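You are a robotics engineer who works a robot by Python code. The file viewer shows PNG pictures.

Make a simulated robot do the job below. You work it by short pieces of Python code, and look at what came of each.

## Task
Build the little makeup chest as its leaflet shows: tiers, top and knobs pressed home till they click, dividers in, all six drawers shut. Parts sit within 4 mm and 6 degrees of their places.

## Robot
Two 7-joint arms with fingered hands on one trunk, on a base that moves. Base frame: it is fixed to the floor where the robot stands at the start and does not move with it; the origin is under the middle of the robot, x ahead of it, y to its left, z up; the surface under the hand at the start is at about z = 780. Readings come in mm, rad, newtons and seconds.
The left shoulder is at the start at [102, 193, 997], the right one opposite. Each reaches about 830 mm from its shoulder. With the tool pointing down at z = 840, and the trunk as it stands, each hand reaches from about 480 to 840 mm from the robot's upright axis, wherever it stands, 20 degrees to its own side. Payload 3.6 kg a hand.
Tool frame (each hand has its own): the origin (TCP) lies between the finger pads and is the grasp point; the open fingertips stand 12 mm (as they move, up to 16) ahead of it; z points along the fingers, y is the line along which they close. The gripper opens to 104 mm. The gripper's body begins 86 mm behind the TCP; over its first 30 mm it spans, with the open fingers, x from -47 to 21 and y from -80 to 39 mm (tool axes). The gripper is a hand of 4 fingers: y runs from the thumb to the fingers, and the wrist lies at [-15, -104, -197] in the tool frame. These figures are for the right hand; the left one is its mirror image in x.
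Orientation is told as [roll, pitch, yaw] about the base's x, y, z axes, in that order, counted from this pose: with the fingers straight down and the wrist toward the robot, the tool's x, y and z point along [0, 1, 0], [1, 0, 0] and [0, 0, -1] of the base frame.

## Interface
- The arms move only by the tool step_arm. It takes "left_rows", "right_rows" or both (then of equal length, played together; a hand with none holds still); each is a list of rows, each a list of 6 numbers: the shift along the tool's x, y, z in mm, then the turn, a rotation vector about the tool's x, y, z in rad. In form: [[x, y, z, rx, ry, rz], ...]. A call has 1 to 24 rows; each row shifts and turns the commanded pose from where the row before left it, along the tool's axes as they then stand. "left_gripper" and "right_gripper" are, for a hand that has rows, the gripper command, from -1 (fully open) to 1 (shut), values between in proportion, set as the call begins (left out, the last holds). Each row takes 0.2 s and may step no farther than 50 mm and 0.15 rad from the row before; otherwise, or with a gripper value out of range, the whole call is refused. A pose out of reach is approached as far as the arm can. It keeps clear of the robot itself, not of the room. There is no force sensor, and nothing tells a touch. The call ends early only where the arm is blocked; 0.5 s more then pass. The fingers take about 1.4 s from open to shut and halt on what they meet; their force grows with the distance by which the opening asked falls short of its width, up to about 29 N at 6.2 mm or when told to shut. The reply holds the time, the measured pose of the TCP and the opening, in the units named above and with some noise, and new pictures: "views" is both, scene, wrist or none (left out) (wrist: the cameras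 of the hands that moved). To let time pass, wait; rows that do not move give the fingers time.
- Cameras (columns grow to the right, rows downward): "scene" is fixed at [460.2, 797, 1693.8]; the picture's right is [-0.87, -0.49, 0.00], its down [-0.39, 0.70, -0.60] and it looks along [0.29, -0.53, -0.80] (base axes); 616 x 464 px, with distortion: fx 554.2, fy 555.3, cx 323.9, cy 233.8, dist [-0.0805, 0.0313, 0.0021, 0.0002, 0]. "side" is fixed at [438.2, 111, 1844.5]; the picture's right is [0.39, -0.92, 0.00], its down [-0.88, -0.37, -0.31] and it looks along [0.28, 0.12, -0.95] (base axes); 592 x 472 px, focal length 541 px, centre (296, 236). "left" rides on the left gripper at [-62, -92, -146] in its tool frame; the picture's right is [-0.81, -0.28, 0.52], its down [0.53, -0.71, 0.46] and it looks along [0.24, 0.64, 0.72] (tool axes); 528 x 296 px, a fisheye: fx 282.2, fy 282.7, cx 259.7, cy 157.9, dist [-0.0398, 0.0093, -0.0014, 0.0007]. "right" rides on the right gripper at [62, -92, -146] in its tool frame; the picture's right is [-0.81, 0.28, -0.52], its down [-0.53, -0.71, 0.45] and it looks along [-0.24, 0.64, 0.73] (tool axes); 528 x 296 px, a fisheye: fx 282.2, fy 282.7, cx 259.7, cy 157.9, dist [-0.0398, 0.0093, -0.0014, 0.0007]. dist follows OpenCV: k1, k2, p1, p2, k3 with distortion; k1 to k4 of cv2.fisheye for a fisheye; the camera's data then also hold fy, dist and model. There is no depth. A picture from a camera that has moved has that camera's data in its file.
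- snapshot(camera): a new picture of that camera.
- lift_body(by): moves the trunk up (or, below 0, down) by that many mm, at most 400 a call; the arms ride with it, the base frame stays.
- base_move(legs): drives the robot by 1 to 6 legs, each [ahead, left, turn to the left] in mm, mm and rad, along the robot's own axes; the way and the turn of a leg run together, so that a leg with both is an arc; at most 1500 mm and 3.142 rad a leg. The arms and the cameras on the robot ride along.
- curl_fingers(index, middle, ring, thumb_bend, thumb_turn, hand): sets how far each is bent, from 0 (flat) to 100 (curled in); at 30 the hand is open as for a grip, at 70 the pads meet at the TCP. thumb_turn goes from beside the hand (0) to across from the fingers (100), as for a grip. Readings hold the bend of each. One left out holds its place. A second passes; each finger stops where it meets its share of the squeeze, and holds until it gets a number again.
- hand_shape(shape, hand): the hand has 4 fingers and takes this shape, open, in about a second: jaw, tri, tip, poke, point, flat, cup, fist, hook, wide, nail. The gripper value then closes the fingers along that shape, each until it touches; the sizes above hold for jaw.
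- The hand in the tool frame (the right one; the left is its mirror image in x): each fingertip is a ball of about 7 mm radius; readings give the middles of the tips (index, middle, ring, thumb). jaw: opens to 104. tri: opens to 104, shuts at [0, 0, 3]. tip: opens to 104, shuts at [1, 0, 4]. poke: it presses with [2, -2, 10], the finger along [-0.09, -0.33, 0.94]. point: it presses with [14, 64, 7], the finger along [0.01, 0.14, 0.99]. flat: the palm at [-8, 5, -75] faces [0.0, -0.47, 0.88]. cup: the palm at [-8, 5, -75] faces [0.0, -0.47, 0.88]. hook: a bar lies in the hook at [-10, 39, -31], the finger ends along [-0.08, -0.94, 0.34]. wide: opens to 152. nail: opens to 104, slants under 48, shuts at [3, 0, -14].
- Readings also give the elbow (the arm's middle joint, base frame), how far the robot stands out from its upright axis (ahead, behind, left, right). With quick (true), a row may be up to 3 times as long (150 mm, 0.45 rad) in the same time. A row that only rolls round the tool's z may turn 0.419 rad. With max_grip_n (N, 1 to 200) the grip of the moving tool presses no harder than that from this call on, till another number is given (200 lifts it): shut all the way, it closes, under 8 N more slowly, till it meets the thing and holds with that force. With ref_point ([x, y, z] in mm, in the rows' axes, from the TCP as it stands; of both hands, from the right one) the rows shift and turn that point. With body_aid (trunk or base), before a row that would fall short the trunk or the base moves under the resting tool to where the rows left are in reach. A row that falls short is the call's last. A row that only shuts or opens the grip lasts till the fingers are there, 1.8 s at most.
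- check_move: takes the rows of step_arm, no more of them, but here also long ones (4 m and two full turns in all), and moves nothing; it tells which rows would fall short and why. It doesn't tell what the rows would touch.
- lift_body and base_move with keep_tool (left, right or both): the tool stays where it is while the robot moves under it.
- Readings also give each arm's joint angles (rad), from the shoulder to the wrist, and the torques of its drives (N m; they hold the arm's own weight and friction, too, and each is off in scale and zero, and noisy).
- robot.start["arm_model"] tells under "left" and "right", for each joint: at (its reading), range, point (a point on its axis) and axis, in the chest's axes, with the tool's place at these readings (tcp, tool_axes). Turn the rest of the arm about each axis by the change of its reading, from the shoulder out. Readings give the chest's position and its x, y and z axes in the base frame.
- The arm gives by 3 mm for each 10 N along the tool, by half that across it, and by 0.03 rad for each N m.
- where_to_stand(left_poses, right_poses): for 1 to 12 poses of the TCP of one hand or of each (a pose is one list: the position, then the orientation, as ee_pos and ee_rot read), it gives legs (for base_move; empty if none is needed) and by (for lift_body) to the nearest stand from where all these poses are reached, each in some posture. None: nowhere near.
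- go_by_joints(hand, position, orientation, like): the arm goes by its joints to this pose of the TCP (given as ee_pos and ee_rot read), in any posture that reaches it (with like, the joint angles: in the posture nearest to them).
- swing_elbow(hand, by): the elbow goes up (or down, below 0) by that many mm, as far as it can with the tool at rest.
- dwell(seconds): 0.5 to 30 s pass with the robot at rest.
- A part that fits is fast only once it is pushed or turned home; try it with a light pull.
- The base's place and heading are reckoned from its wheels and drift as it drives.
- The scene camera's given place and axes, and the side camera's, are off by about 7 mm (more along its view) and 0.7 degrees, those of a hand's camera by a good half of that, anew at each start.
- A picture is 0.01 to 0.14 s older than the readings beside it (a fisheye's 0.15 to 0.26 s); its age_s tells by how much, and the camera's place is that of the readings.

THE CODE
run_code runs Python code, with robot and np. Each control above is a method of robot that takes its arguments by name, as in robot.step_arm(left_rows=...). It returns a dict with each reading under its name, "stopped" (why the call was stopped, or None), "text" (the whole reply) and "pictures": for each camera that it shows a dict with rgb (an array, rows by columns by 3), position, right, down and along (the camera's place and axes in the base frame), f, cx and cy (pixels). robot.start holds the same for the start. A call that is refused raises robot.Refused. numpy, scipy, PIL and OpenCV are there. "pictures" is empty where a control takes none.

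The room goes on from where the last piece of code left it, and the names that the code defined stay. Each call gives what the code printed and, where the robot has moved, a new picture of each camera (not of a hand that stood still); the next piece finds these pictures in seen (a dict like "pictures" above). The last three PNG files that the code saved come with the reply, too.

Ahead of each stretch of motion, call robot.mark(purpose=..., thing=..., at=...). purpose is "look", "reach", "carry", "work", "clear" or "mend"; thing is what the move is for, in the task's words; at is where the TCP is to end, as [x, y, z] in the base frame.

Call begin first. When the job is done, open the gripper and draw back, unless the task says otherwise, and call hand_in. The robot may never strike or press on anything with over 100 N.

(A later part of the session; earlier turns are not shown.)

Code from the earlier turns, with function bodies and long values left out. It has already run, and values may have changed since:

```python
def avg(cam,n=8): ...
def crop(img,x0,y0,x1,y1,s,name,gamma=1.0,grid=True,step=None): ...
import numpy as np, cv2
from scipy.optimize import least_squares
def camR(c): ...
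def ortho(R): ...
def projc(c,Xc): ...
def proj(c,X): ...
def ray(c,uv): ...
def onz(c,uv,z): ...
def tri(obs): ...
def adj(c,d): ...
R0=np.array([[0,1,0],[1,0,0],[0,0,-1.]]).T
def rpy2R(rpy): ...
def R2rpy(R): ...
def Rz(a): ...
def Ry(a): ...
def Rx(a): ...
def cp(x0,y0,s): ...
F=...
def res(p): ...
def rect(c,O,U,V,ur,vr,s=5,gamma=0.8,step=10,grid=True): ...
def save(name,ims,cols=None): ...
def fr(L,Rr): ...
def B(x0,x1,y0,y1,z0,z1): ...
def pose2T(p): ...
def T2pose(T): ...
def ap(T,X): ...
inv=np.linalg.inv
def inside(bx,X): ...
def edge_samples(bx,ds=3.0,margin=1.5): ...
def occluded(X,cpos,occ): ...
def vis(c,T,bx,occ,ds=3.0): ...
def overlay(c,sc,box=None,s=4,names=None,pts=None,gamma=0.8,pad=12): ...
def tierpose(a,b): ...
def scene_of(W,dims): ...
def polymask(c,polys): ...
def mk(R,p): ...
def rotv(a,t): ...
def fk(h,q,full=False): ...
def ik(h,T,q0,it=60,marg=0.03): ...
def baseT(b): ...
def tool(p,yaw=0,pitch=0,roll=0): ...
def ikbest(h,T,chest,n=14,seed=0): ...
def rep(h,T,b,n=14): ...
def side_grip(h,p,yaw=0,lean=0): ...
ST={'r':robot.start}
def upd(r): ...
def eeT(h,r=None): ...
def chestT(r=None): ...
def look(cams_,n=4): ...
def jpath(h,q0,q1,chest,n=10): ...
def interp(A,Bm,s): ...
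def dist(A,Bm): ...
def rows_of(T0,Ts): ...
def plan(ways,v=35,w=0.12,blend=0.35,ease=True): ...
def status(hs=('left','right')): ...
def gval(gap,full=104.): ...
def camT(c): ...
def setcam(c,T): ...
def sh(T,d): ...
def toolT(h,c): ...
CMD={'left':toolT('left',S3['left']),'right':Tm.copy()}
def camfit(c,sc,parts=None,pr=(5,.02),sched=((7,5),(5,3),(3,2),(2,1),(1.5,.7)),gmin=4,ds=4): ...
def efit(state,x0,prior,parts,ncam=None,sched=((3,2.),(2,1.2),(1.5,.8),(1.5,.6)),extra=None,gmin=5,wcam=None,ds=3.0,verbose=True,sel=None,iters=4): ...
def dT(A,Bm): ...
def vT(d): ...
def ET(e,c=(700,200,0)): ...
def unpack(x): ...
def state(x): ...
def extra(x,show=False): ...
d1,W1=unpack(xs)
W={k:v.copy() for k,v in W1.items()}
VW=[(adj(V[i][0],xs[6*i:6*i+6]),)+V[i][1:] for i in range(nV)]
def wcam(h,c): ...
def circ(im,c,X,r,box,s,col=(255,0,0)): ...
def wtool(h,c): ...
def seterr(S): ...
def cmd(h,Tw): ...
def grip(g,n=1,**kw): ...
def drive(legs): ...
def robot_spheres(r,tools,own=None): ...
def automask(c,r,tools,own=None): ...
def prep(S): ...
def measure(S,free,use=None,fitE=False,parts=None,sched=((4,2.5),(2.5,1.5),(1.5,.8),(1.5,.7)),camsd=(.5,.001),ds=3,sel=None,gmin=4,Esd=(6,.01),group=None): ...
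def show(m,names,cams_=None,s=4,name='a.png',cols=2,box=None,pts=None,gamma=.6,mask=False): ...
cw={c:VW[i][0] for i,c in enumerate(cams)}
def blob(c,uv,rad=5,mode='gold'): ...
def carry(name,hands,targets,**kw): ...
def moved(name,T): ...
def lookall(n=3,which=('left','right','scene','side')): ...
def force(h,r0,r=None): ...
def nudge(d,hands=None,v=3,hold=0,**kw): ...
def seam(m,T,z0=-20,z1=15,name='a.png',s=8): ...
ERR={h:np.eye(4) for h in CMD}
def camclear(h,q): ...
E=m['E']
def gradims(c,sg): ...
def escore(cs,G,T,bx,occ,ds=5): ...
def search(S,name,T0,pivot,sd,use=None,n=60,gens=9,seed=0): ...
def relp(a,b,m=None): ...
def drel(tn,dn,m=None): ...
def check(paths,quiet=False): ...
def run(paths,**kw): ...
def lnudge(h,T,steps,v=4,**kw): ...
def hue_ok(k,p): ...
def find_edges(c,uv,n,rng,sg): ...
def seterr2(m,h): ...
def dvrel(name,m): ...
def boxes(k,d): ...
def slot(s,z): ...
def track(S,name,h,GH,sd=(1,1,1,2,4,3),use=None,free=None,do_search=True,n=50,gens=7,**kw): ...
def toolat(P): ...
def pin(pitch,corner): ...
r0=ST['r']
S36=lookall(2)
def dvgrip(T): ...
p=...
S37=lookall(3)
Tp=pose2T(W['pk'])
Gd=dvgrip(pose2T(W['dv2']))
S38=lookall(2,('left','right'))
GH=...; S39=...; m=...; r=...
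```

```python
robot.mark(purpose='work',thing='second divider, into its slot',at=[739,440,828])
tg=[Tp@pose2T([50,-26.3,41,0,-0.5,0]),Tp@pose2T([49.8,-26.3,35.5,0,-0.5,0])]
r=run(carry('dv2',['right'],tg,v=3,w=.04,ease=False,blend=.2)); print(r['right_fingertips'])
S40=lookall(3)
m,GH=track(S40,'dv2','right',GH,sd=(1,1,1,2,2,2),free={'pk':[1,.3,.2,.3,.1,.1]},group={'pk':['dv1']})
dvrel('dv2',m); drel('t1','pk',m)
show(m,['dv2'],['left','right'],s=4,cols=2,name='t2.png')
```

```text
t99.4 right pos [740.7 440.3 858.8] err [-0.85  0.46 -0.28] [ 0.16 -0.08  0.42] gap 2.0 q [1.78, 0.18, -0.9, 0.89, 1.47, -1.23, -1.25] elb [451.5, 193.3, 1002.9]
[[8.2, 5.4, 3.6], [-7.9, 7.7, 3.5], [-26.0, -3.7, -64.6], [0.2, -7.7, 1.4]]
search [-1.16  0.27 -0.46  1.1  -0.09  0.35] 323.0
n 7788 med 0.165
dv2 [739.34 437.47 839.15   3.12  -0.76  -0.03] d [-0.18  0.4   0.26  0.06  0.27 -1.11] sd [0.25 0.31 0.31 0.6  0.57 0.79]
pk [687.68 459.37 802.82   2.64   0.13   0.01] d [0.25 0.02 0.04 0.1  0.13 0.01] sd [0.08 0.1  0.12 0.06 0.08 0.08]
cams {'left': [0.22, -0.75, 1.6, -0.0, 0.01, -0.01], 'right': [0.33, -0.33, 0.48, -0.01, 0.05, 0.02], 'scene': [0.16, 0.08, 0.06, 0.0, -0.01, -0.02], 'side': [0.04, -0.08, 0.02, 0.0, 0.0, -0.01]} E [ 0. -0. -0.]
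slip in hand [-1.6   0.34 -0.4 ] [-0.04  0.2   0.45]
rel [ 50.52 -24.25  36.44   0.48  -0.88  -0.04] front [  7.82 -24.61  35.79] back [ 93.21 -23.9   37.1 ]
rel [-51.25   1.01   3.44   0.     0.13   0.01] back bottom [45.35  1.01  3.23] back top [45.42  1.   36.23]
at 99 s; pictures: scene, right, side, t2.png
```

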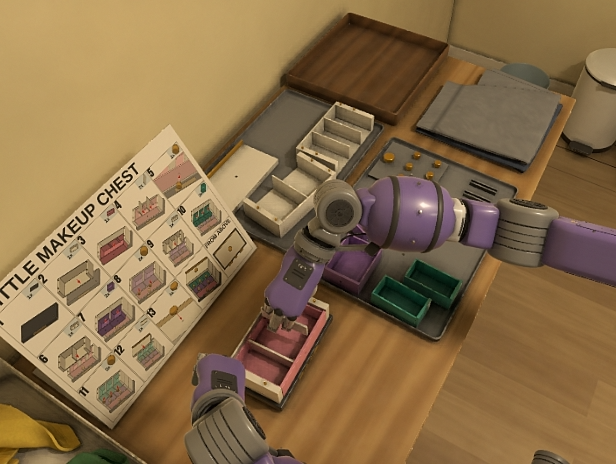

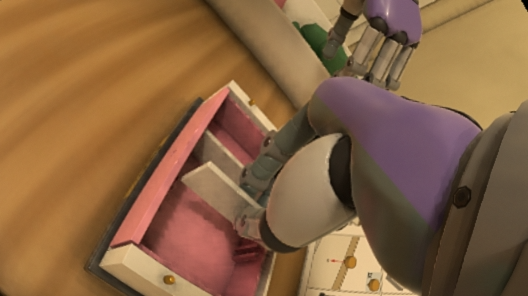

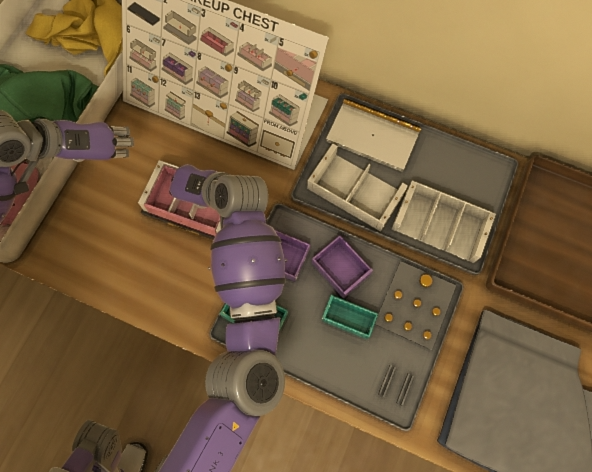

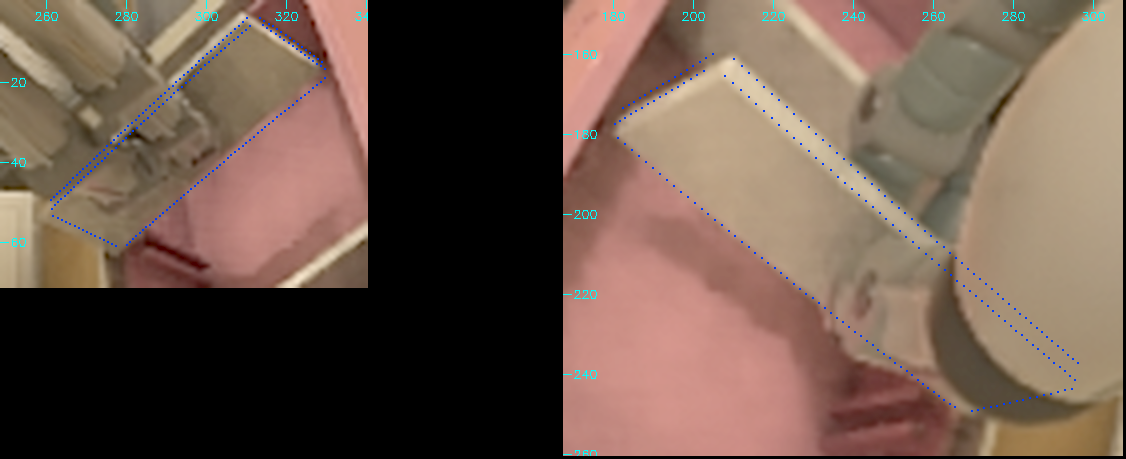

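```python
W['pk']=m['W']['pk'];W['dv1']=m['W']['dv1']; Tp=pose2T(W['pk'])
tg=[Tp@pose2T([48.0,-26.0,35.2,0,-0.5,0]),Tp@pose2T([47.8,-26.1,31.5,0,-0.5,0])]
r=run(carry('dv2',['right'],tg,v=2,w=.04,ease=False,blend=.1)); print(r['right_fingertips'])
S41=lookall(3)
m,GH=track(S41,'dv2','right',GH,sd=(1,1,1,2,2,2),free={'pk':[1,.3,.2,.3,.1,.1]},group={'pk':['dv1']})
dvrel('dv2',m); drel('t1','pk',m)
show(m,['dv2'],['left','right'],s=4,cols=2,name='t1.png')
```

```text
t100.5 right pos [739.6 437.7 854.5] err [ 0.55 -0.15  0.36] [ 0.03 -0.47  0.5 ] gap 2.0 q [1.76, 0.19, -0.9, 0.92, 1.47, -1.22, -1.23] elb [452.1, 193.1, 998.1]
[[8.2, 5.4, 3.6], [-7.9, 7.7, 3.5], [-26.0, -3.7, -64.6], [0.2, -7.7, 1.4]]
search [-0.17 -0.66  0.9   0.56  2.41  1.22] 314.0
n 7793 med 0.164
dv2 [737.09 435.24 834.28   3.39   0.65   0.66] d [ 1.38 -0.8   0.19 -0.53 -1.06  0.21] sd [0.3  0.3  0.29 0.65 0.55 0.79]
pk [687.64 459.38 802.89   2.66   0.21  -0.04] d [-0.04  0.01  0.07  0.01  0.08 -0.05] sd [0.08 0.1  0.12 0.06 0.08 0.08]
cams {'left': [0.3, -0.67, 1.66, 0.0, -0.0, -0.01], 'right': [0.41, 0.67, -1.04, -0.04, 0.07, 0.03], 'scene': [0.17, 0.07, 0.05, 0.0, -0.01, -0.02], 'side': [0.04, -0.08, 0.01, 0.0, 0.0, -0.01]} E [ 0. -0. -0.]
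slip in hand [-0.02 -0.29  0.39] [0.75 1.39 0.77]
rel [ 48.17 -26.43  31.55   0.74   0.44   0.7 ] front [  5.47 -26.98  31.87] back [ 90.86 -25.89  31.22]
rel [-51.29   1.02   3.51   0.01   0.21  -0.04] back bottom [45.31  1.04  3.16] back top [45.43  1.07 36.16]
at 101 s; pictures: scene, right, side, t1.png
```

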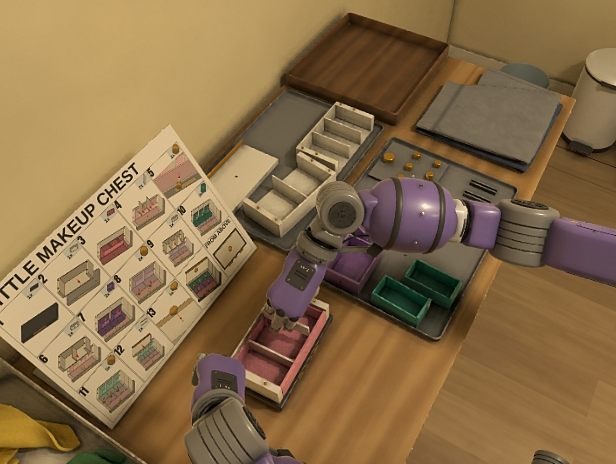

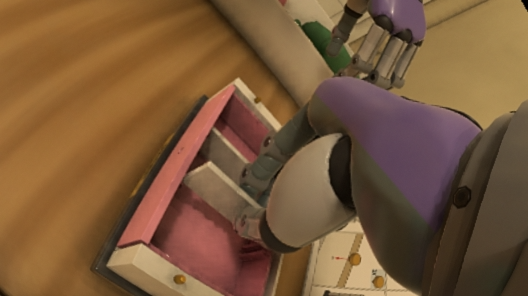

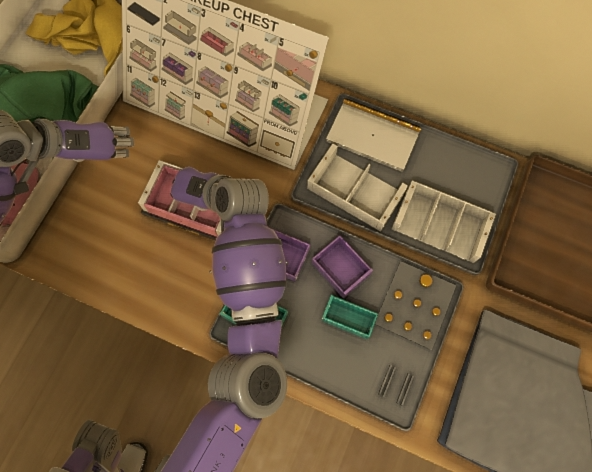

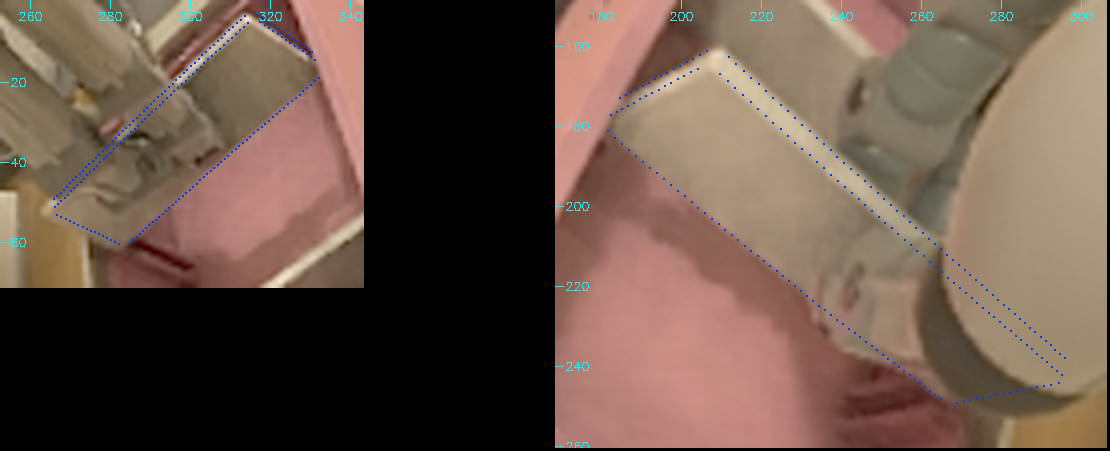

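```python
W['pk']=m['W']['pk'];W['dv1']=m['W']['dv1']; Tp=pose2T(W['pk'])
tg=[Tp@pose2T([48.2,-25.8,30.5,0.1,0.3,0.4]),Tp@pose2T([48.2,-25.8,23,0.1,0.3,0.4])]
r0=ST['r']
r=run(carry('dv2',['right'],tg,v=[2,3],w=.04,ease=False,blend=.1)); print(force('right',r0),r['right_fingertips'])
S42=lookall(3)
m,GH=track(S42,'dv2','right',GH,sd=(1,1,2,2,3,2),free={'pk':[1,.3,.2,.3,.1,.1]},group={'pk':['dv1']})
dvrel('dv2',m)
show(m,['dv2'],['left','right'],s=4,cols=2,name='t2.png')
```

```text
t101.7 right pos [739.4 439.9 846.9] err [0.43 1.33 1.32] [0.3  0.14 0.26] gap 2.0 q [1.75, 0.19, -0.9, 0.91, 1.46, -1.2, -1.22] elb [449.6, 189.8, 997.6]
[ 0.16  0.18 -0.03] [[8.2, 5.4, 3.6], [-7.9, 7.7, 3.5], [-26.0, -3.7, -64.6], [0.2, -7.7, 1.4]]
search [ 0.88  0.93 -0.7  -2.08 -0.1   1.13] 299.0
n 7914 med 0.16
dv2 [738.72 436.16 825.25   3.     0.58  -0.59] d [ 0.05 -1.39 -1.16 -0.78 -0.46  0.94] sd [0.29 0.31 0.31 0.63 0.62 0.73]
pk [687.74 459.41 803.02   2.66   0.3   -0.07] d [ 0.1   0.03  0.13  0.01  0.09 -0.03] sd [0.08 0.1  0.12 0.06 0.08 0.08]
cams {'left': [0.28, -0.69, 1.71, 0.0, 0.0, -0.02], 'right': [-1.97, 0.78, -0.26, -0.08, -0.02, 0.04], 'scene': [0.14, 0.06, 0.05, 0.0, -0.01, -0.02], 'side': [0.05, -0.09, 0.07, 0.0, 0.0, -0.0]} E [ 0. -0. -0.]
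slip in hand [ 1.74  0.26 -0.09] [-1.08 -0.58  0.43]
rel [ 49.73 -25.62  22.46   0.34   0.28  -0.52] front [  7.03 -25.87  22.66] back [ 92.43 -25.37  22.25]
at 102 s; pictures: scene, right, side, t2.png
```

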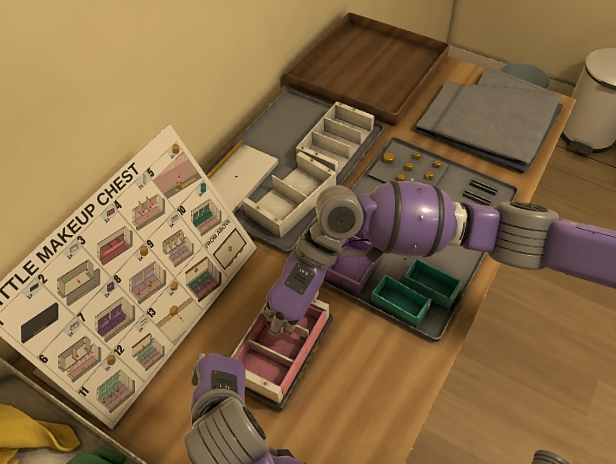

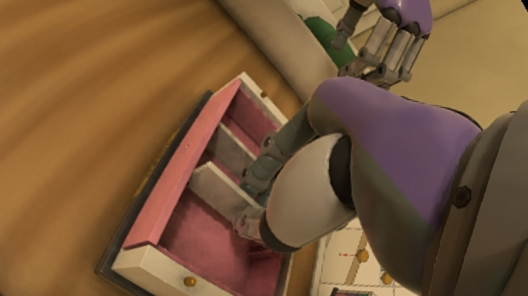

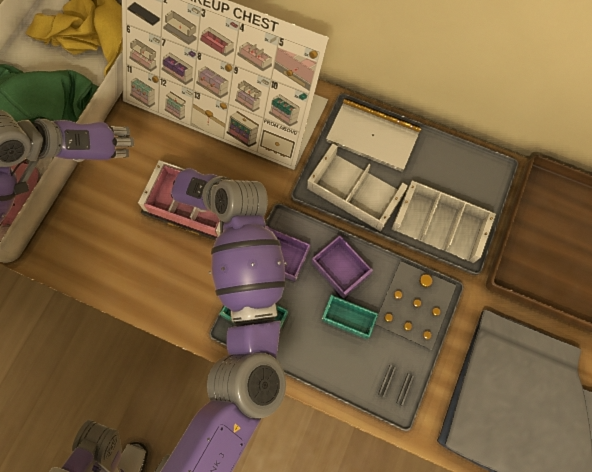

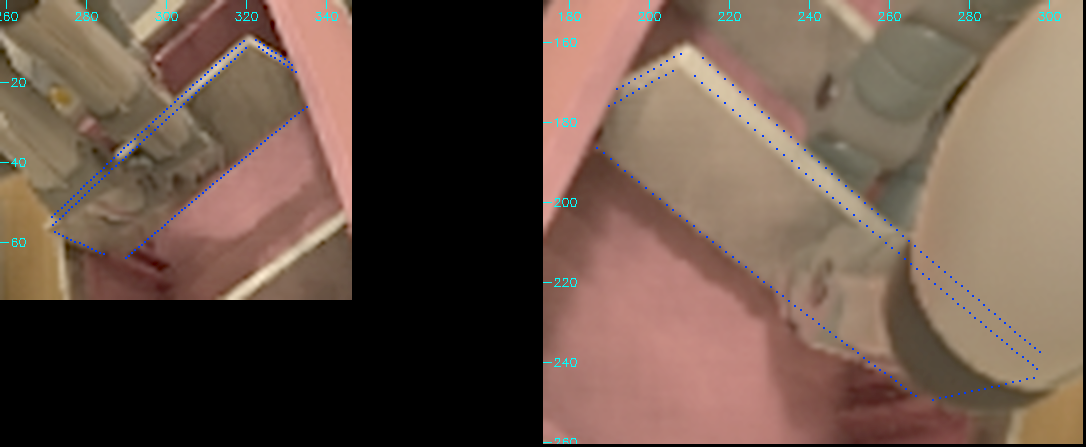

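```python
r0=ST['r']
r=lnudge('right',Tp,[[0,0,-10],[0,0,-20]],v=[7,5]); print(force('right',r0),r['right_fingertips'])
robot.mark(purpose='clear',thing='second divider',at=[735,438,890])
r=grip({'right':gval(22)},max_grip_n=200); print(r['right_fingertips'])
if r['right_finger_gap']>15:
    r=lnudge('right',np.eye(4),[[-5,-3,62]],v=16)
S43=lookall(4)
W['dv2']=T2pose(Tp@pose2T([49.2,-25.7,3.6,0,0,0]))
m=measure(S43,{'dv2':[.5,1,1,1,1,1],'pk':[1,1,.5,.7,.3,.3],'dv1':[.5,1,1,1,1,1],'hold':[2,2,.2,1,0,0]},camsd=(1,.0015),sched=((2.5,1.5),(1.5,.8),(1.5,.7))); drel('t1','pk',m); dvrel('dv1',m); dvrel('dv2',m)
Th=pose2T(W1['hold'])
for k in ['K','k1','k2','k3','k4','k5','k6']:
    X,e=tri([(cw[c],np.array(uv)) for c,uv in F[k].items()]); print(k,ap(inv(Th),X))
C,_=prep(S39); 
save('a.png',[crop(VW[8][0],10,40,110,160,7,None,.6),crop(S37['right'],270,230,370,296,7,None,.6),crop(VW[9][0],430,0,528,60,7,None,.6),crop(VW[7][0],40,240,140,296,7,None,.6)],2)
```

```text
t102.8 right pos [739.8 439.6 827.2] err [0.9  1.04 1.62] [0.36 0.03 0.13] gap 1.9 q [1.73, 0.18, -0.9, 0.89, 1.45, -1.18, -1.26] elb [447.9, 194.1, 989.9]
[-0.05  1.17 -3.67] [[8.2, 5.4, 3.6], [-9.0, 6.6, 3.1], [-26.0, -3.7, -64.6], [0.2, -9.7, 3.4]]
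t104.2 right pos [739.  440.2 826.5] err [0.1  1.64 0.92] [0.3  0.03 0.25] gap 21.7 q [1.72, 0.18, -0.9, 0.89, 1.45, -1.18, -1.26] elb [447.9, 194.1, 989.9]
[[7.6, 18.0, 4.7], [-8.7, 17.7, 2.4], [-25.0, -6.9, -56.4], [0.0, -19.6, 2.5]]
t105.4 right pos [733.8 435.5 888.5] err [-0.11 -0.05  0.92] [0.3  0.03 0.13] gap 22.4 q [1.82, 0.22, -0.91, 1.0, 1.48, -1.25, -1.13] elb [451.8, 178.4, 1012.6]
n 7779 med 0.162
dv2 [738.03 435.47 805.65   2.42   0.01   0.19] d [ 0.04 -0.52 -0.68 -0.23 -0.2   0.24] sd [0.49 0.33 0.22 0.4  0.43 0.69]
pk [687.71 459.53 803.17   2.68   0.7   -0.22] d [ 0.07  0.15  0.28  0.02  0.49 -0.18] sd [0.11 0.16 0.23 0.08 0.13 0.16]
dv1 [735.6  488.3  806.51   2.62  -0.01  -0.09] d [ 0.03  0.07  0.12 -0.04 -0.22 -0.04] sd [0.48 0.29 0.24 0.33 0.42 0.61]
hold [719.82 -38.39 791.78  -2.22  -0.    -0.  ] d [-0.14  0.04 -0.01 -0.14  0.   -0.  ] sd [0.24 0.2  0.19 0.21 0.   0.  ]
cams {'left': [1.19, -0.44, 2.86, 0.02, 0.01, -0.04], 'right': [-1.73, 0.92, -0.01, -0.08, 0.06, 0.02], 'scene': [0.13, 0.05, 0.07, 0.0, -0.01, -0.02], 'side': [0.05, -0.09, 0.0, 0.0, -0.0, -0.0]} E [ 0. -0. -0.]
rel [-51.21   1.17   3.79   0.03   0.7   -0.22] back bottom [45.38  1.23  2.6 ] back top [45.78  1.35 35.6 ]
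rel [49.14 26.49  4.04 -0.06 -0.72  0.13] front [ 6.44 26.53  3.51] back [91.83 26.44  4.58]
rel [ 49.1  -26.4    2.98  -0.26  -0.7    0.42] front [  6.41 -26.21   2.46] back [ 91.8  -26.59   3.5 ]
K [50.3   0.29 12.36]
k1 [ 0.31 40.15 11.76]
k2 [ 0.2   0.35 12.39]
k3 [  0.31 -39.91  12.05]
k4 [-49.95  40.19  12.41]
k5 [-49.72   0.11  12.15]
k6 [-49.98 -39.89  12.44]
at 105 s; pictures: scene, right, side, a.png
```

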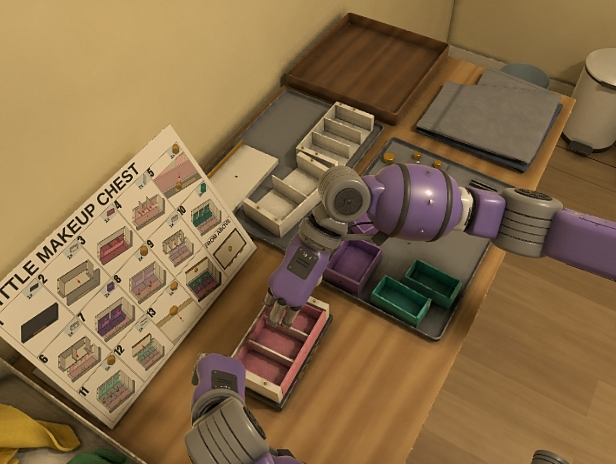

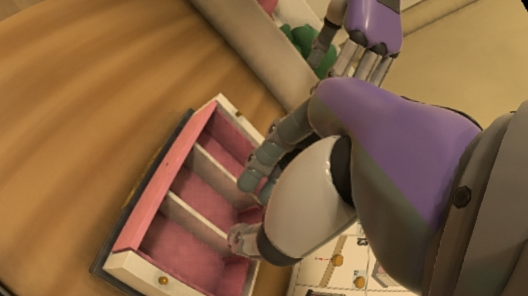

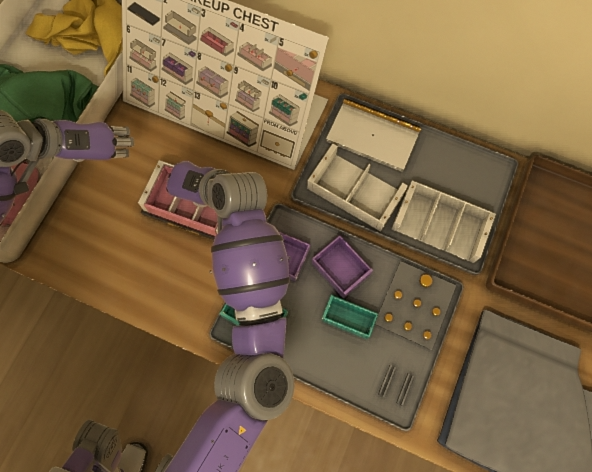

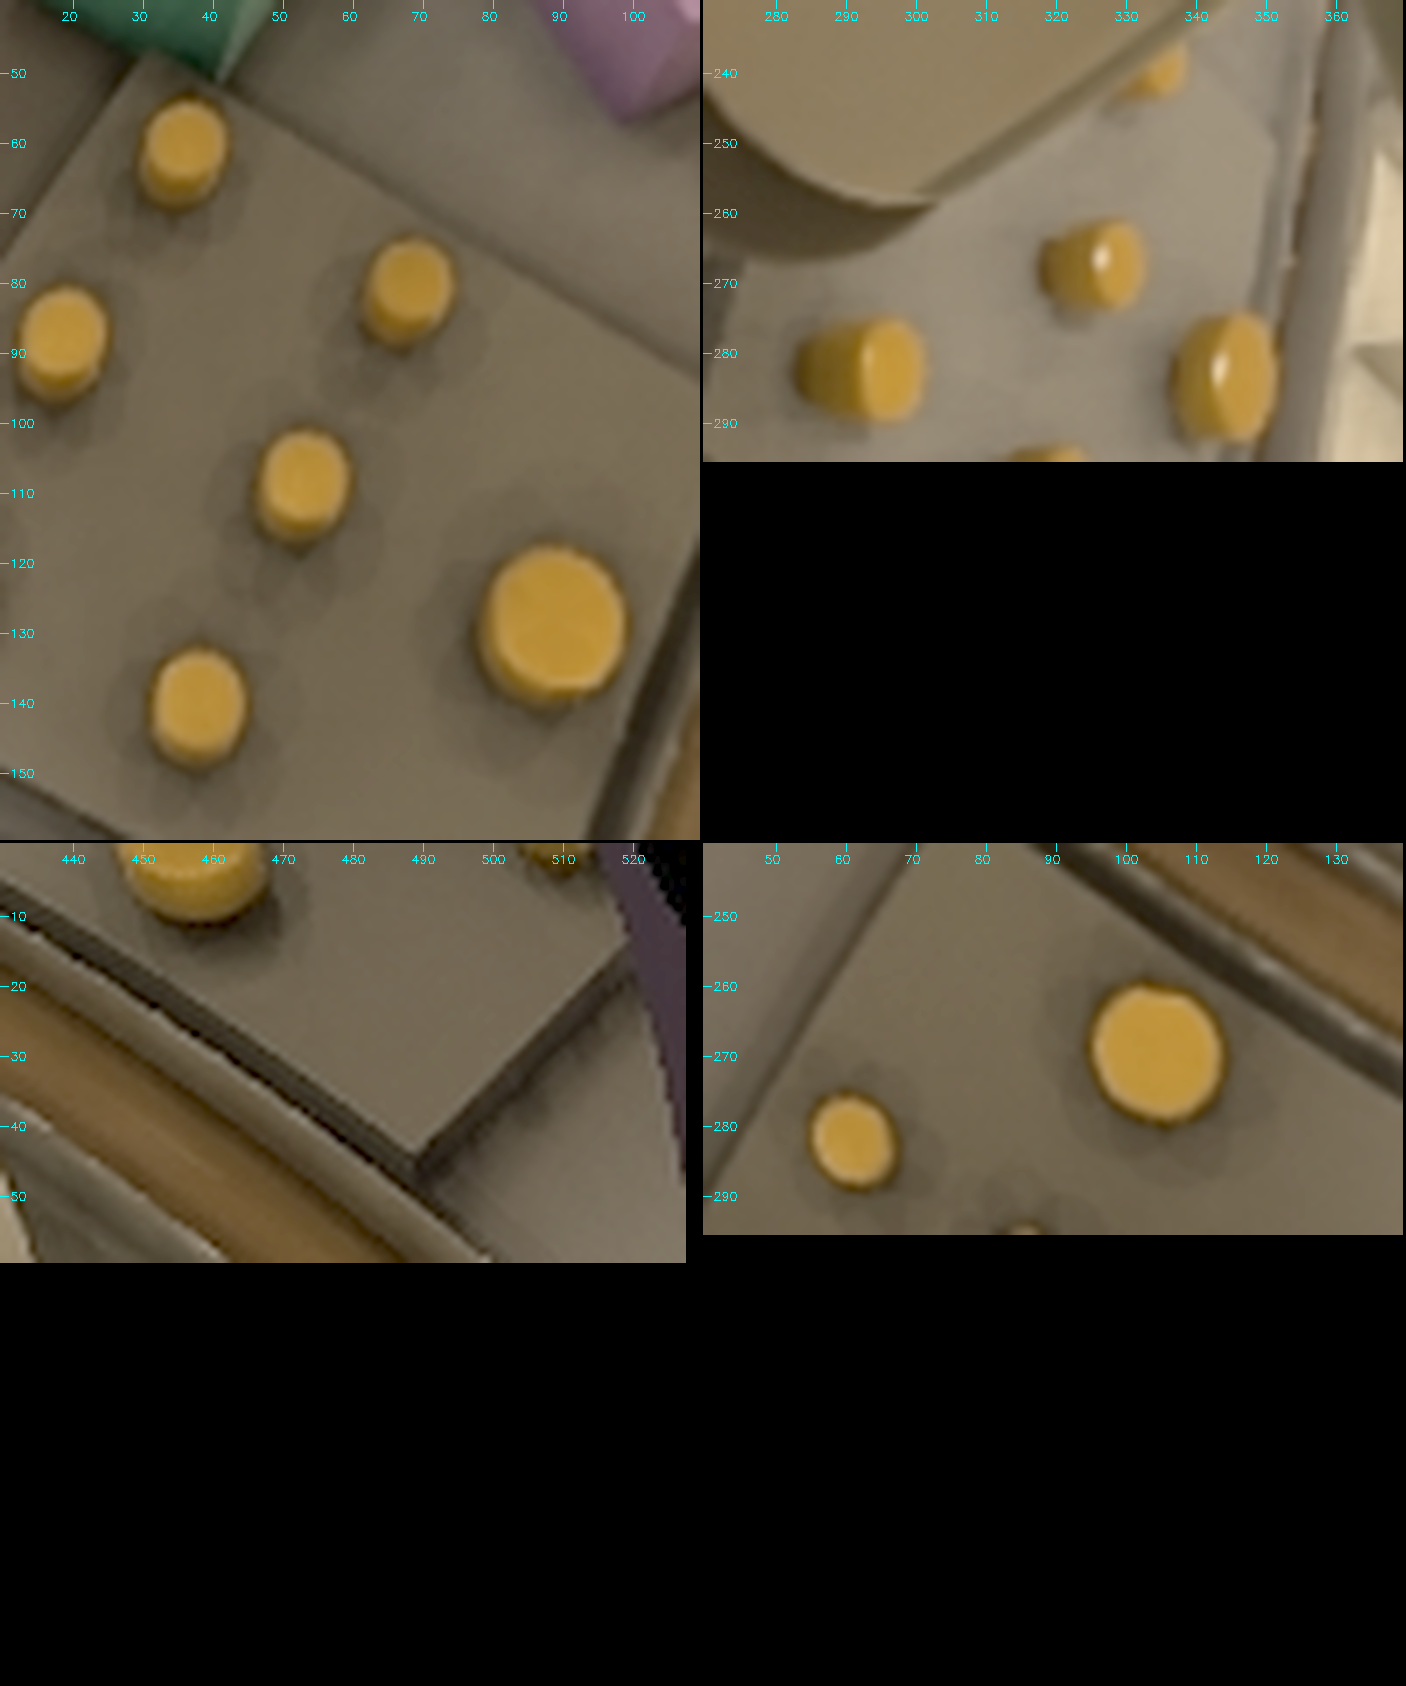

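```python
T1=pose2T(W['t1']); W['pk']=T2pose(T1@pose2T([-51.3,1.05,3.4,0,0,0])); Tp=pose2T(W['pk'])
W['dv1']=T2pose(Tp@pose2T([49.2,26.4,3.4,0,0,0])); W['dv2']=T2pose(Tp@pose2T([49.2,-26.3,3.4,0,0,0])); W['hold']=m['W']['hold']
KN={'K':(50.2,0),'k1':(0.2,40),'k2':(0.2,0),'k3':(0.2,-40),'k4':(-49.8,40),'k5':(-49.8,0),'k6':(-49.8,-40)}
ALPHA=33
def kgrip(k,yaw,zc=9.0,Pt=(1,0,4),alpha=None):
    a=ALPHA if alpha is None else alpha
    R=Rz(np.radians(yaw))@Rx(np.radians(a))@R0
    return mk(R,ap(pose2T(W['hold']),[*KN[k],zc])-R@np.array(Pt,float))
Gk=kgrip('k6',-30); print(Gk, 'knob axis in tool',Gk[:3,:3].T@[0,0,-1])
seterr2(m,'right')
p=plan({'right':[cmd('right',mk(interp(E@CMD['right'],Gk,.5)[:3,:3],[680,190,895])),cmd('right',sh(Gk,[0,12,70])),cmd('right',sh(Gk,[0,0,38]))]},v=[38,38,16],w=.13)
ch=chestT()
Tin=side_grip('right',[678,458,821],2.6,90-ALPHA)
for T in(Gk,Tin): print([(round(a,2),q.round(1).tolist(),e.round().tolist(),camclear('right',q)) for a,q,e in ikbest('right',T,ch,20) if q[0]>0.3 and q[5]<0][:4])
check(p)
```

```text
[[  0.42   0.87   0.27 667.  ]
 [  0.73  -0.5    0.47 -79.05]
 [  0.54   0.    -0.84 803.59]
 [  0.     0.     0.     1.  ]] knob axis in tool [-0.54  0.    0.84]
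[(np.float64(1.19), [1.0, 1.2, -0.5, 1.2, 1.5, -0.7, 0.4], [238.0, -58.0, 991.0], (86, -36)), (np.float64(1.19), [1.0, 1.2, -0.5, 1.2, 1.5, -0.7, 0.4], [238.0, -59.0, 992.0], (86, -36)), (np.float64(1.1), [1.3, 1.3, -1.0, 1.2, 1.8, -0.5, 0.4], [242.0, -68.0, 1029.0], (85, -38)), (np.float64(0.95), [1.6, 1.3, -1.3, 1.2, 1.9, -0.5, 0.4], [247.0, -70.0, 1048.0], (85, -38))]
[(np.float64(0.72), [1.3, 0.4, -0.9, 1.8, 0.5, -0.8, -0.9], [357.0, 119.0, 880.0], (93, 10)), (np.float64(0.57), [1.0, 0.2, -0.6, 1.8, 0.5, -1.0, -1.3], [312.0, 188.0, 827.0], (88, 30)), (np.float64(0.55), [1.0, 0.1, -0.5, 1.8, 0.5, -1.0, -1.3], [309.0, 194.0, 824.0], (88, 31)), (np.float64(0.51), [1.0, 0.1, -0.5, 1.8, 0.5, -1.0, -1.4], [303.0, 207.0, 819.0], (87, 33))]
21 rows: every row is in reach
at 105 s; pictures: scene, side
```

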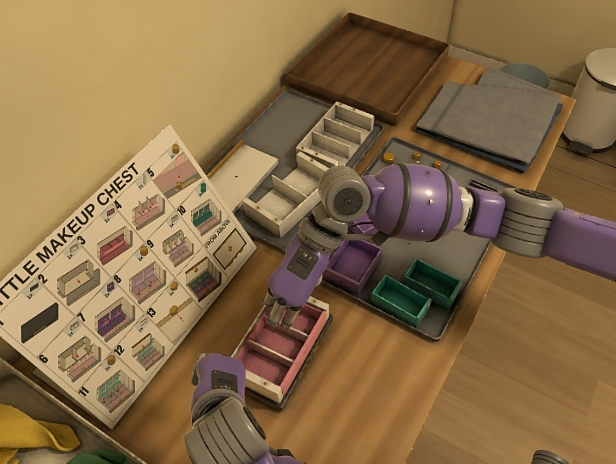

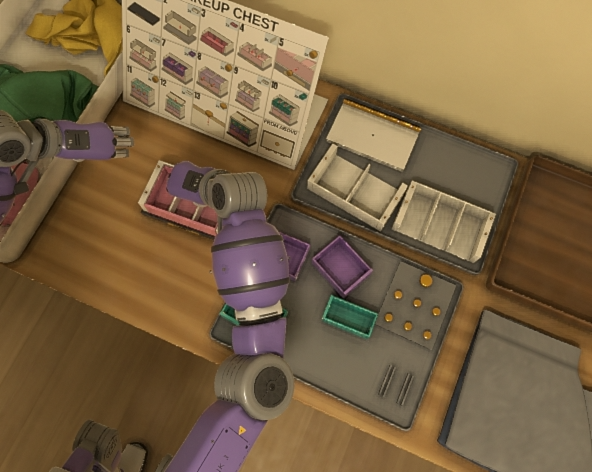

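```python
robot.mark(purpose='reach',thing='knob for the wide drawer',at=Gk[:3,3].round().tolist())
r=upd(robot.hand_shape(shape='tip',hand='right')); print(r['right_fingertips'],r['right_bend'],r['right_finger_gap'])
r=run(p,grip={'right':gval(30)}); print(r['right_fingertips'],r['right_bend'])
S44=lookall(4)
m=measure(S44,{'hold':[1,1,.3,.5,0,0]},camsd=(1,.0015))
c=m['cams']['right']; Th=pose2T(m['W']['hold'])
save('t1.png',overlay(c,m['sc'],(120,100,330,296),6,['hold'],pts=[ap(Th,[*v,z]) for v in KN.values() for z in(0,13.5)],gamma=.6))
```

```text
[[1.2, 58.9, 1.5], [-8.7, -5.4, -42.6], [-25.0, -6.9, -56.4], [-0.5, -58.7, 2.8]] [31.0, 91.0, 95.0, 33.0, 98.0] 97.9
t111.5 right pos [673.3 -76.1 842.2] err [ 2.69  1.14 -0.23] [ 0.13 -0.15  0.43] gap 30.6 q [1.12, 1.21, -0.45, 1.24, 1.52, -0.78, 0.45] elb [243.2, -59.0, 1006.1]
[[0.7, 21.1, 3.6], [-8.9, -3.8, -47.5], [-25.0, -6.9, -56.4], [0.3, -23.1, 3.0]] [59.0, 93.0, 95.0, 58.0, 100.0]
n 12518 med 0.16
hold [719.65 -38.26 792.01  -2.06  -0.    -0.  ] d [-0.17  0.13  0.23  0.16 -0.    0.  ] sd [0.14 0.14 0.19 0.13 0.   0.  ]
cams {'left': [0.75, -0.72, 1.98, 0.04, -0.04, -0.02], 'right': [0.39, -1.83, -0.94, -0.07, 0.02, 0.1], 'scene': [0.28, 0.09, 0.13, 0.01, -0.01, -0.03], 'side': [-0.01, -0.06, 0.05, -0.0, 0.0, -0.02]} E [ 0. -0. -0.]
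at 112 s; pictures: scene, right, side, t1.png
```

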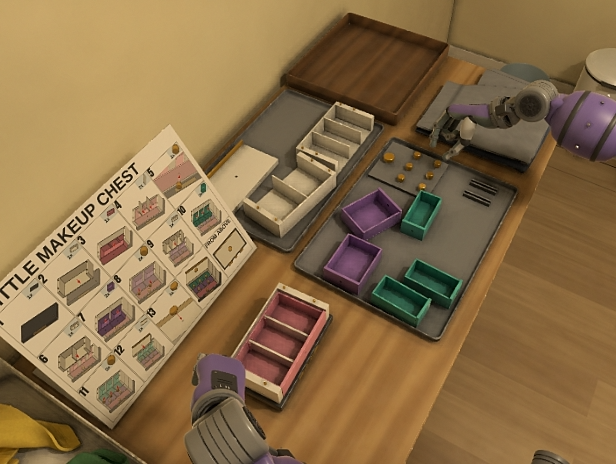

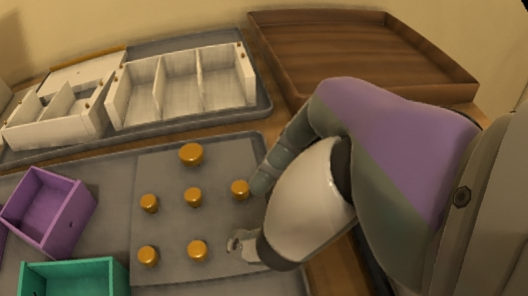

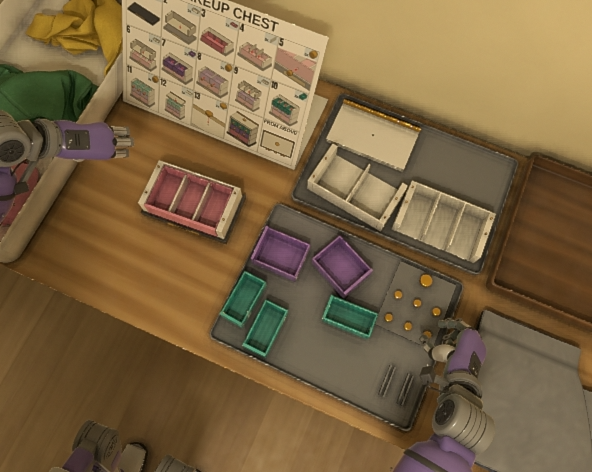

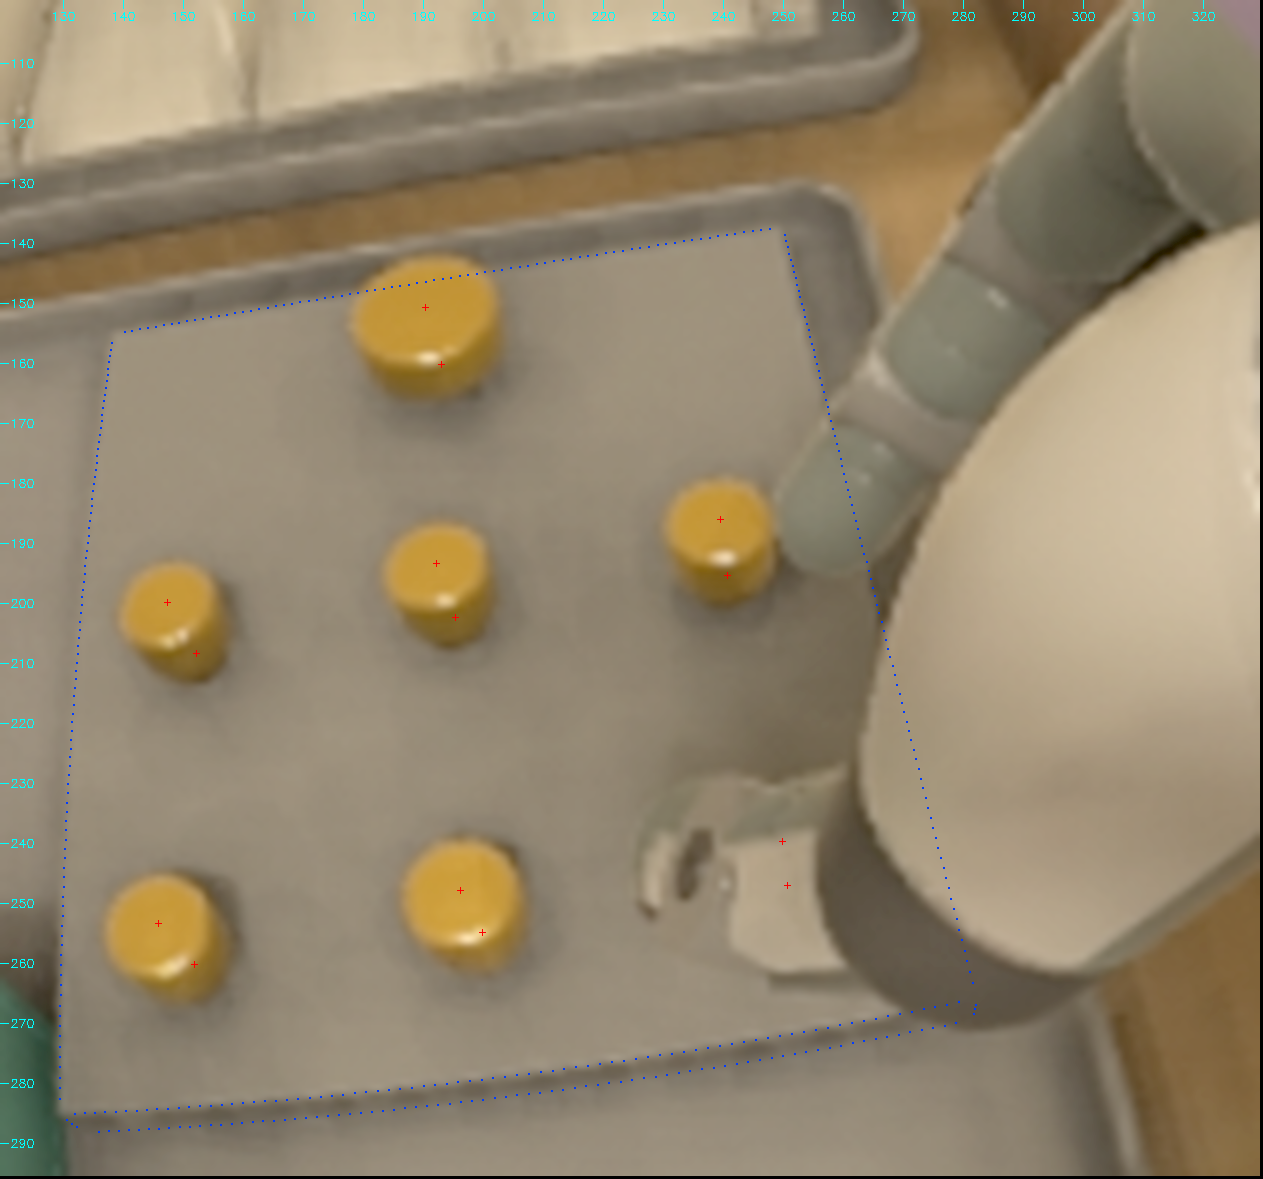

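```python
lib10='''
_t=np.linspace(0,2*np.pi,28,endpoint=False)
def sil(c,T,segs,box,ss=6):
    "segs: (z0,r0,z1,r1) frusta along T's z"
    x0,y0,x1,y1=box; m=np.zeros(((y1-y0)*ss,(x1-x0)*ss),np.uint8)
    for z0,r0,z1,r1 in segs:
        P=np.concatenate([np.c_[r*np.cos(_t),r*np.sin(_t),np.full(len(_t),z)] for z,r in((z0,r0),(z1,r1))])
        uv=(proj(c,ap(T,P))-[x0-.5,y0-.5])*ss-.5
        cv2.fillConvexPoly(m,np.round(cv2.convexHull(uv.astype(np.float32))*16).astype(np.int32),255,cv2.LINE_AA,4)
    return cv2.GaussianBlur(cv2.resize(m.astype(np.float32)/255,(x1-x0,y1-y0),interpolation=cv2.INTER_AREA),(0,0),.7)
def gold(c,box,lo=.36,hi=.62):
    x0,y0,x1,y1=box; p=c['frgb'][y0:y1,x0:x1]; q=(p[...,2]+2)/(p[...,0]+2); return np.clip((hi-q)/(hi-lo),0,1)
def kbox(c,X,rad=20):
    u,v=proj(c,X); s=rad*c['f']/np.linalg.norm(X-c['position']); h,w=c['rgb'].shape[:2]
    return (max(int(u-s),0),max(int(v-s),0),min(int(u+s)+1,w),min(int(v+s)+1,h))
def contour(im,c,T,segs,box,s,col=(0,0,255)):
    x0,y0,x1,y1=box
    for z0,r0,z1,r1 in segs:
        for z,r in((z0,r0),(z1,r1)):
            for u,v in proj(c,ap(T,np.c_[r*np.cos(_t),r*np.sin(_t),np.full(len(_t),z)])):
                cv2.circle(im,(int((u-x0+.5)*s),int((v-y0+.5)*s)),1,col,-1)
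    return im
'''
exec(lib10); open('lib.py','a').write(lib10)
m44=m; W['hold']=m['W']['hold']; Th=pose2T(W['hold'])
m37=measure(S37,{},camsd=(1,.0015),parts=['hold','g1','g2','g3','pu1','pu2','t1'],use=['right'])
obs=[(m44['cams']['right'],Th,k) for k in('k1','k2','k3','k4','k5')]+[(m37['cams']['right'],Th,'k6')]+[(VW[8][0],pose2T(W1['hold']),k) for k in('k1','k2','k3')]
def ksegs(g): return [(0,g[3],g[1],g[3]),(g[1],g[0],g[2],g[0])]
def rs(x):
    o=[]
    for i,(c,T,k) in enumerate(obs):
        Tk=T@mk(np.eye(3),[KN[k][0]+x[4+2*i],KN[k][1]+x[5+2*i],0]); b=kbox(c,ap(T,[*KN[k],6]),15)
        o.append((sil(c,Tk,ksegs(x[:4]),b)-gold(c,b)).ravel())
    o.append(x[4:]*3); return np.concatenate(o)
r_=least_squares(rs,np.r_[7,4,12.5,4.5,np.zeros(2*len(obs))]+1e-9,diff_step=None,x_scale=1,jac=lambda x:np.array([(rs(x+e*.2)-rs(x-e*.2))/.4 for e in np.eye(len(x))]).T,loss='soft_l1',f_scale=.3,max_nfev=12)
print(r_.x); KG=r_.x[:4]
ims=[]
for i,(c,T,k) in enumerate(obs):
    b=kbox(c,ap(T,[*KN[k],6]),15); s=int(260/(b[2]-b[0])); ims.append(contour(crop(c,*b,s,None,.6,grid=False),c,T@mk(np.eye(3),[KN[k][0]+r_.x[4+2*i],KN[k][1]+r_.x[5+2*i],0]),ksegs(KG),b,s))
save('t2.png',ims,5)
```

```text
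n 822 med 0.317
cams {'right': [0.36, 0.2, 0.19, -0.01, 0.07, 0.09]} E [ 0.  0. -0.]
[ 8.18  5.94 12.85  5.57  0.01  0.08  0.02  0.15 -0.36 -0.   -0.03  0.01 -0.08  0.03  0.08  0.41  0.   -0.01  0.   -0.   -0.01 -0.  ]
at 112 s; pictures: t2.png
```

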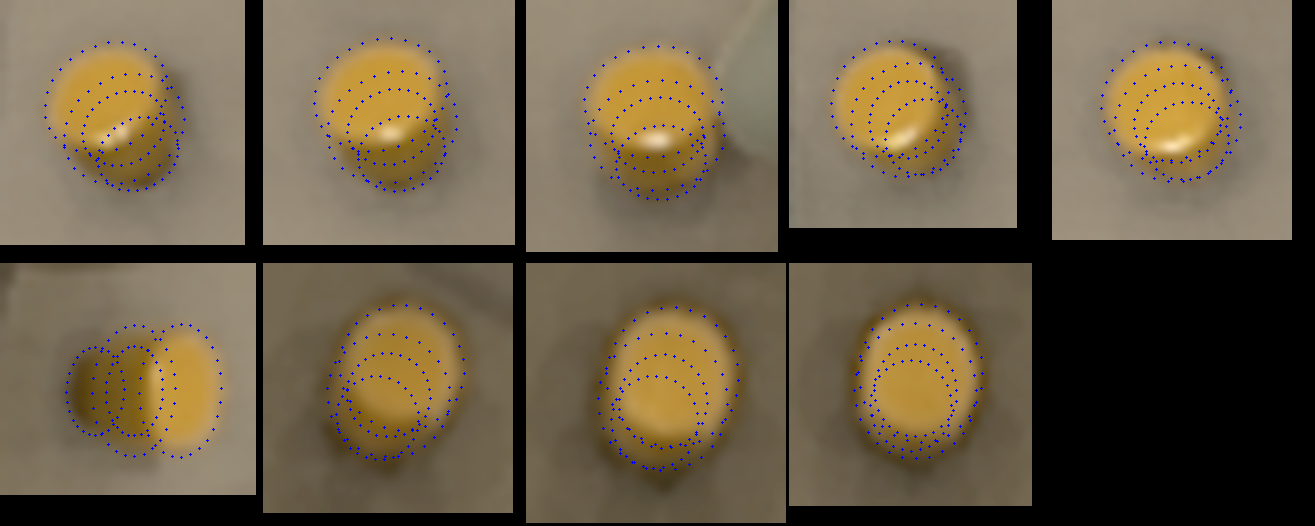

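```python
KG=np.array([8.0,5.7,12.8,5.5]); PT=(0.5,-1.0,3.4)
seterr2(m44,'right'); Gk=kgrip('k6',-30,9.2,PT)
r=run(plan({'right':[cmd('right',sh(Gk,[0,0,14])),cmd('right',Gk)]},v=[12,6]))
S45=lookall(2,('left','right'))
m=measure(S45,{},camsd=(1,.0015),use=['right']); d=ap(inv(mk(np.eye(3),ap(Th,[*KN['k6'],0])))@m['tools']['right'],PT); print('pinch rel knob',d)
save('t1.png',crop(S45['right'],200,160,300,270,7,None,.6))
```

```text
t113.0 right pos [670.6 -76.9 803.4] err [ 3.13  0.1  -0.1 ] [-0.03 -0.45  0.12] gap 30.7 q [1.05, 1.17, -0.45, 1.22, 1.52, -0.7, 0.42] elb [239.7, -55.4, 991.8]
n 1699 med 0.225
cams {'right': [-0.04, -0.75, 1.49, -0.16, 0.01, -0.03]} E [ 0. -0.  0.]
pinch rel knob [0.43 0.05 9.5 ]
at 113 s; pictures: scene, right, side, t1.png
```

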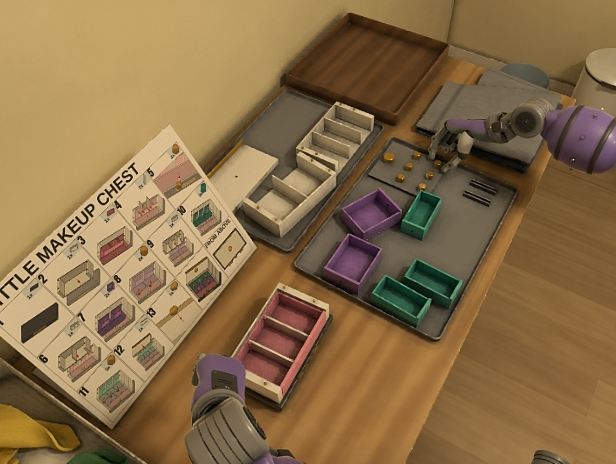

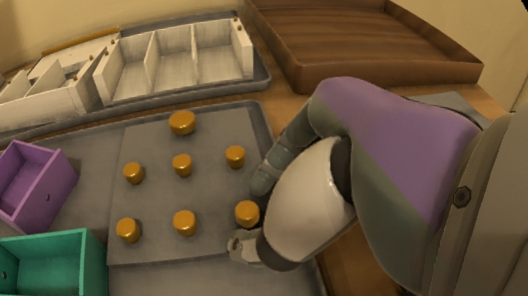

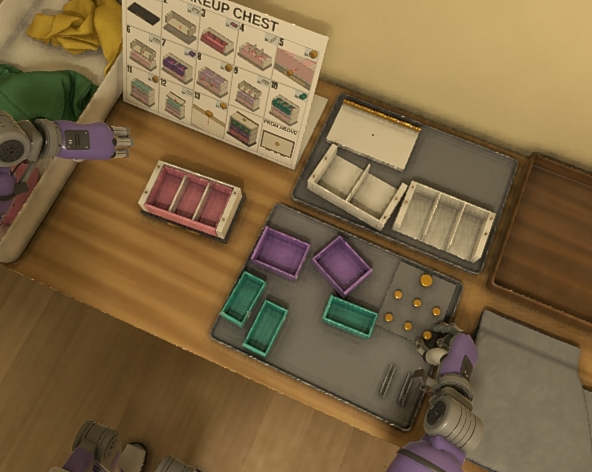

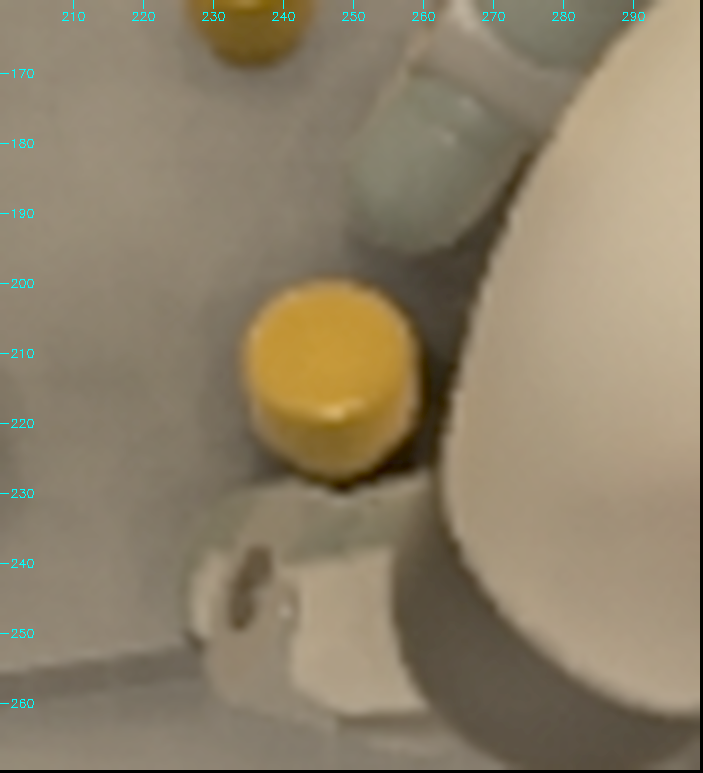

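```python
m45=m
r=grip({'right':1},max_grip_n=15); print(r['right_fingertips'],r['right_bend'])
S46=lookall(2,('left','right'))
robot.mark(purpose='carry',thing='knob for the wide drawer',at=[678,459,821])
r0=ST['r']
r=lnudge('right',np.eye(4),[[0,0,10],[0,0,34]],v=[5,12]); print(r['right_fingertips'],force('right',r0))
S47=lookall(4)
save('t2.png',[crop(S['right'],200,160,300,270,6,None,.6) for S in(S46,S47)]+[crop(S47['scene'],410,120,470,180,10,None,.6)])
```

```text
t113.7 right pos [670.6 -77.  803.5] err [ 3.13  0.   -0.  ] [-0.03 -0.45  0.12] gap 26.3 q [1.05, 1.17, -0.45, 1.22, 1.52, -0.7, 0.42] elb [239.7, -55.4, 991.8]
[[0.4, 17.4, 4.3], [-8.9, -3.8, -47.5], [-25.0, -6.9, -56.4], [0.3, -23.1, 3.0]] [61.0, 93.0, 95.0, 58.0, 100.0]
t115.0 right pos [669.  -77.3 836. ] err [ 1.53 -0.3  -1.5 ] [ 0.08 -0.38  0.12] gap 4.9 q [1.08, 1.22, -0.44, 1.27, 1.5, -0.75, 0.48] elb [235.2, -63.6, 1005.6]
[[2.6, 2.7, 4.8], [-8.9, -3.8, -47.5], [-25.0, -6.7, -55.0], [-0.1, -14.7, 3.2]] [-0.87 -0.45  3.47]
at 115 s; pictures: scene, right, side, t2.png
```

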